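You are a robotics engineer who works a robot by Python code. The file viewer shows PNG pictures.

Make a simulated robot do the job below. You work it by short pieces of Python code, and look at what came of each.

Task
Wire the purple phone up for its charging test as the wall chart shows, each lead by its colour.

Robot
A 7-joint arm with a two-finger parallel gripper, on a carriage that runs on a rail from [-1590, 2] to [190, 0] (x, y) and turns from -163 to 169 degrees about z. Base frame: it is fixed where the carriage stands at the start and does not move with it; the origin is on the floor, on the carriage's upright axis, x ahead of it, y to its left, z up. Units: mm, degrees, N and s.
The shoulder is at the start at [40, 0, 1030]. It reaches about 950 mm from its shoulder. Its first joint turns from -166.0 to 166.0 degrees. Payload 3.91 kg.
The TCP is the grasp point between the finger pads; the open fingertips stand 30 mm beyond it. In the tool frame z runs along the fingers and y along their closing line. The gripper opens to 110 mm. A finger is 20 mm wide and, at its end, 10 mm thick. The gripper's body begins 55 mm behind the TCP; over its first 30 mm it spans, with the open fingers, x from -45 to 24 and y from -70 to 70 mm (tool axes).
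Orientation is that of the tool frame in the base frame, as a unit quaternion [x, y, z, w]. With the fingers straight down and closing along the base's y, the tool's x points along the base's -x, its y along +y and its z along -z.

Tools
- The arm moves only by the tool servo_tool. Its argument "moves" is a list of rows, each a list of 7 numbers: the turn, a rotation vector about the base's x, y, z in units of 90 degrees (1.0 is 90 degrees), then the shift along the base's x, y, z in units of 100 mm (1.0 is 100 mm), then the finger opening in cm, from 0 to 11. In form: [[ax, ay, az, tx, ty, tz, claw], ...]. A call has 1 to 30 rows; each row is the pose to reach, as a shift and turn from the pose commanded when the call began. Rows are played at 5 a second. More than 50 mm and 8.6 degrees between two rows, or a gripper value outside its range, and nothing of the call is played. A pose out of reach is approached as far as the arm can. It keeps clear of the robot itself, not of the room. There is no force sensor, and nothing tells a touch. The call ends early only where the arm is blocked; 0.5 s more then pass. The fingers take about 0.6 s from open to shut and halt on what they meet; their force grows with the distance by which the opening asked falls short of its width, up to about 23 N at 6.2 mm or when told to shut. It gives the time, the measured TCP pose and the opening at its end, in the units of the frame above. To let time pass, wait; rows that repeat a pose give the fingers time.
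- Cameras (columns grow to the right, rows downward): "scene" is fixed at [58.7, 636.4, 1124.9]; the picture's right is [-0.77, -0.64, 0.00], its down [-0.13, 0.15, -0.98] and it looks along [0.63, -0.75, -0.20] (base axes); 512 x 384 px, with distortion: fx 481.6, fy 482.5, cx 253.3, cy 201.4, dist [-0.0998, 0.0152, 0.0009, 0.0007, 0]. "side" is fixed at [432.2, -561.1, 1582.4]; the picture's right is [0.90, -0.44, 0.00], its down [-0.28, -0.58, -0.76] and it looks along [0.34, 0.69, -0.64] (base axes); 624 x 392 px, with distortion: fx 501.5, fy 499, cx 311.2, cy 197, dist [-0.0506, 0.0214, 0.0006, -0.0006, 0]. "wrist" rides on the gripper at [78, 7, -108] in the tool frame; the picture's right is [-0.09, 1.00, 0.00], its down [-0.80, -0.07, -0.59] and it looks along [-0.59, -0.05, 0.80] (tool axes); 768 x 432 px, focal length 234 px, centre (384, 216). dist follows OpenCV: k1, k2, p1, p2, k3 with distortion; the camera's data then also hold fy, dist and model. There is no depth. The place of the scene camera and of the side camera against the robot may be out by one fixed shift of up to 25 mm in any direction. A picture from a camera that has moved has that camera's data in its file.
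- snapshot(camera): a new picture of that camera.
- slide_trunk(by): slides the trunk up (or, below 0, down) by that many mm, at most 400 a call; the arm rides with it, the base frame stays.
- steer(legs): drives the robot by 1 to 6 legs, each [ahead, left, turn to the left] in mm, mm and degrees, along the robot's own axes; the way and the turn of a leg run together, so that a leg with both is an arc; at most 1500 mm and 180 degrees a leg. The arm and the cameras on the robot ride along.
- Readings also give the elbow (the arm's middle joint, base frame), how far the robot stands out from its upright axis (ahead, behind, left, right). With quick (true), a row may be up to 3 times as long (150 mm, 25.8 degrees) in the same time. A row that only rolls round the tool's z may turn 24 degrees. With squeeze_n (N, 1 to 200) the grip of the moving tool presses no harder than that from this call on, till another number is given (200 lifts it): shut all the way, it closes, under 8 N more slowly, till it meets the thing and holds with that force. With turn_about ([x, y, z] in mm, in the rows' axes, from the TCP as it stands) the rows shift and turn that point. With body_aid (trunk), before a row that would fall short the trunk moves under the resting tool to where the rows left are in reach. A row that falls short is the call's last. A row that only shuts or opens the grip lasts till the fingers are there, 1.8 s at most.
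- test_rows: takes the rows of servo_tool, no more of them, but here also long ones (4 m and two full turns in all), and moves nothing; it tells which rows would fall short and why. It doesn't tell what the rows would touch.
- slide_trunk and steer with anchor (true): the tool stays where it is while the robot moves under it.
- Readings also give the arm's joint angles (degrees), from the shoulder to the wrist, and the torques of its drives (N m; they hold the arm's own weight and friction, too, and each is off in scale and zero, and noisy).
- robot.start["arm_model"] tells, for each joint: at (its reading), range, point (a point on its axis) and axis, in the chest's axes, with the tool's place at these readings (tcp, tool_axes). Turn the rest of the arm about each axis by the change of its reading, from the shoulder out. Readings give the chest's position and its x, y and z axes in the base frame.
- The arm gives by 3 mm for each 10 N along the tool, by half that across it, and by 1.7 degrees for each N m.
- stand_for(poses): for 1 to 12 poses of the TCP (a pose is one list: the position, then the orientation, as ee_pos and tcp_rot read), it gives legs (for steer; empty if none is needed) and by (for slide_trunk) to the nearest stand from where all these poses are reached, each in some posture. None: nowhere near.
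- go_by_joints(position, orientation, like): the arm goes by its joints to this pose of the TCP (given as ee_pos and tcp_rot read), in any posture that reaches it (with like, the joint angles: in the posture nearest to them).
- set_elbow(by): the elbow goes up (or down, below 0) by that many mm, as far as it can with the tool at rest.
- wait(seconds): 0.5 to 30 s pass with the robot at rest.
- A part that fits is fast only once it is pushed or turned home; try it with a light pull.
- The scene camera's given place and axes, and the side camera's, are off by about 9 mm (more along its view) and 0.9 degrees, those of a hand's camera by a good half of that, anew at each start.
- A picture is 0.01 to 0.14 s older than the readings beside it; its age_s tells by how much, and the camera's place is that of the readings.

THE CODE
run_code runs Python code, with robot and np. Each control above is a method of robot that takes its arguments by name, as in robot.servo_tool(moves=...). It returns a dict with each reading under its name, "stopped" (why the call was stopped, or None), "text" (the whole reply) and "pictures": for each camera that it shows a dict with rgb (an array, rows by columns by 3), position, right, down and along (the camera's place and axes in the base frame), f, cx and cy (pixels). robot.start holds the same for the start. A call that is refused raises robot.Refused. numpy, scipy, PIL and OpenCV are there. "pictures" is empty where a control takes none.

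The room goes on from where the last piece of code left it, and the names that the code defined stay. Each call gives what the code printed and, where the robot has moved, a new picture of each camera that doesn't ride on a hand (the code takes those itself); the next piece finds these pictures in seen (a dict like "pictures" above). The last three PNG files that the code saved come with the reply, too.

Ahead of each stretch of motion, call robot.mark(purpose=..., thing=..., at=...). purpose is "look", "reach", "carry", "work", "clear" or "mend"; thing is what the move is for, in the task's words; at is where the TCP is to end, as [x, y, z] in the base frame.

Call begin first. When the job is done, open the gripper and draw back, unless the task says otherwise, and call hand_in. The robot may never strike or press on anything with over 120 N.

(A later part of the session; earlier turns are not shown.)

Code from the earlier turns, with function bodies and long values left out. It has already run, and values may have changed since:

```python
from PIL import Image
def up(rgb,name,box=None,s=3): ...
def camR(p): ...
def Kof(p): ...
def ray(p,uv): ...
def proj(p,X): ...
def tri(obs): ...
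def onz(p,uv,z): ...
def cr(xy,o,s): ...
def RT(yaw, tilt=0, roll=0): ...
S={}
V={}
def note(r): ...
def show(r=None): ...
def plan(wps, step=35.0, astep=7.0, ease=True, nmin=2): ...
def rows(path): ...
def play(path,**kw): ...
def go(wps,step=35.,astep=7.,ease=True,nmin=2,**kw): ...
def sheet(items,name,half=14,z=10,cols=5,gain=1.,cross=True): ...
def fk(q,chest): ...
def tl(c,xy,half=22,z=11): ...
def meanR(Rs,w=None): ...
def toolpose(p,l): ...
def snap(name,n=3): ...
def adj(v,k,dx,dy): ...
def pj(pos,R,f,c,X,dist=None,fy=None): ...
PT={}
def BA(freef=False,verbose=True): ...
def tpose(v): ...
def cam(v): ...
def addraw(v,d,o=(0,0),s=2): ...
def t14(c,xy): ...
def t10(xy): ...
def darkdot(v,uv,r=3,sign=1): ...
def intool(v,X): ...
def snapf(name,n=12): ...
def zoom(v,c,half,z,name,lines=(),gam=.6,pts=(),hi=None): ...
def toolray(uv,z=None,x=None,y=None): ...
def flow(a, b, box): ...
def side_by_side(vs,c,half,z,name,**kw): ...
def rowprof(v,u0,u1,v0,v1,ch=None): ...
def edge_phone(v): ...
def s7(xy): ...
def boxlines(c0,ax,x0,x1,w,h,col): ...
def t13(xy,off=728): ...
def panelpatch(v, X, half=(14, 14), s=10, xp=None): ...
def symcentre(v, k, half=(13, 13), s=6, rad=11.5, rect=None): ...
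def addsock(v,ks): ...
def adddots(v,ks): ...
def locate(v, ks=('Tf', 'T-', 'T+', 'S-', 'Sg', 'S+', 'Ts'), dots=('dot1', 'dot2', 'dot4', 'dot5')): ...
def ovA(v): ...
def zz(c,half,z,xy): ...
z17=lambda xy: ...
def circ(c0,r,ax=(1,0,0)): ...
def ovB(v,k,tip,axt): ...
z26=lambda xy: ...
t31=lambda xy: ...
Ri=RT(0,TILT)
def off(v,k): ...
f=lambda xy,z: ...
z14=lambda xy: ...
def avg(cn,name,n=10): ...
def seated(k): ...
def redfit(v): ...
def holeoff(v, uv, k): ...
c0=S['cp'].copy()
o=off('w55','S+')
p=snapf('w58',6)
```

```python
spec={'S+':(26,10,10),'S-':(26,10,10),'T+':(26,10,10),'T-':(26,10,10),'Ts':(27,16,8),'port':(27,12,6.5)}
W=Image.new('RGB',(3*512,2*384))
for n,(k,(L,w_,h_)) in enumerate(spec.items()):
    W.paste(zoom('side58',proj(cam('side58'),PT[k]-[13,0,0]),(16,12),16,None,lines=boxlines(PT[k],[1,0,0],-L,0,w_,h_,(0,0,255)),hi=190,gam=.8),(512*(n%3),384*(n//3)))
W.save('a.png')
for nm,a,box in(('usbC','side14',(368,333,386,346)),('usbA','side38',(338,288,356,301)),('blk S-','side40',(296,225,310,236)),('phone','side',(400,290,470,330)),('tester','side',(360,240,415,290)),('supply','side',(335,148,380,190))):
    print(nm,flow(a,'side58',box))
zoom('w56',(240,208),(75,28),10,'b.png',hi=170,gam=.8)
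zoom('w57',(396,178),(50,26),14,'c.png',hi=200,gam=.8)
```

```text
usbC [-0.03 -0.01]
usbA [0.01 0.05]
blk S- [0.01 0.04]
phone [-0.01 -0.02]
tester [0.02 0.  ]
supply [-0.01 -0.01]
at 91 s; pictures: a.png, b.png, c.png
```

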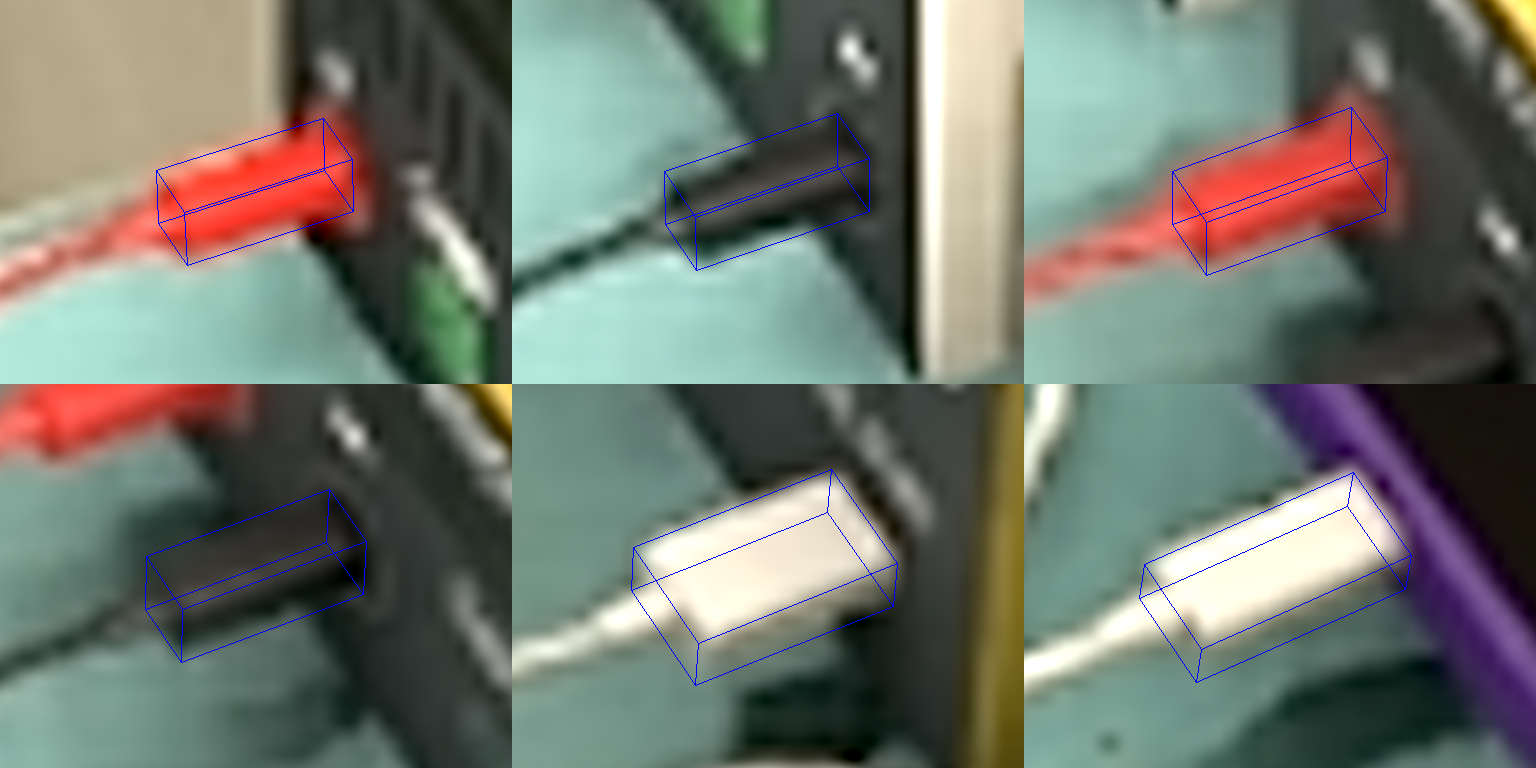

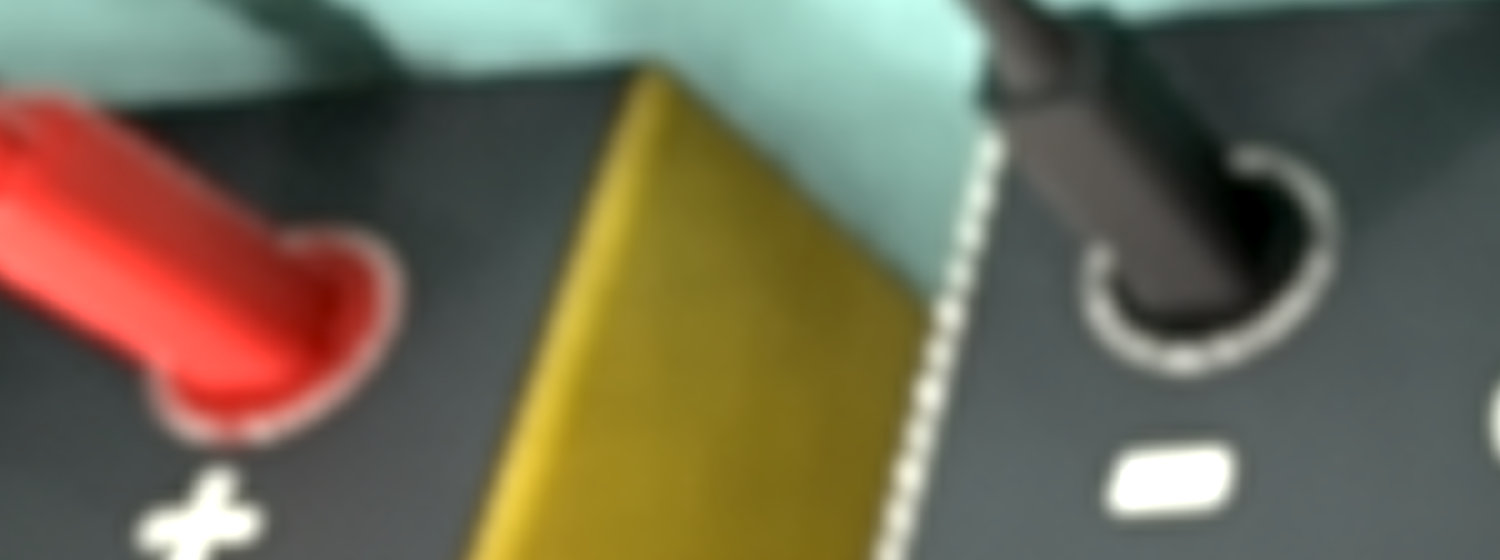

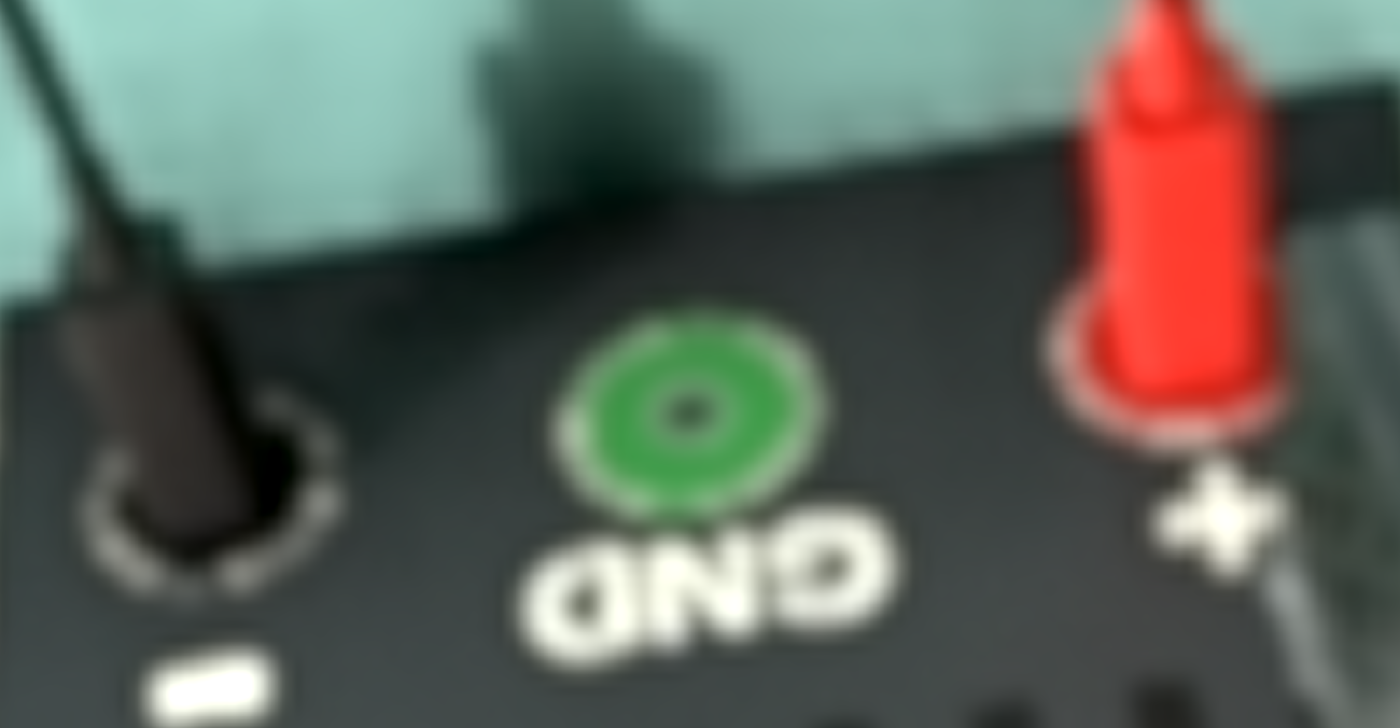

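Request:
hand_in()

```text
Handed in.
```

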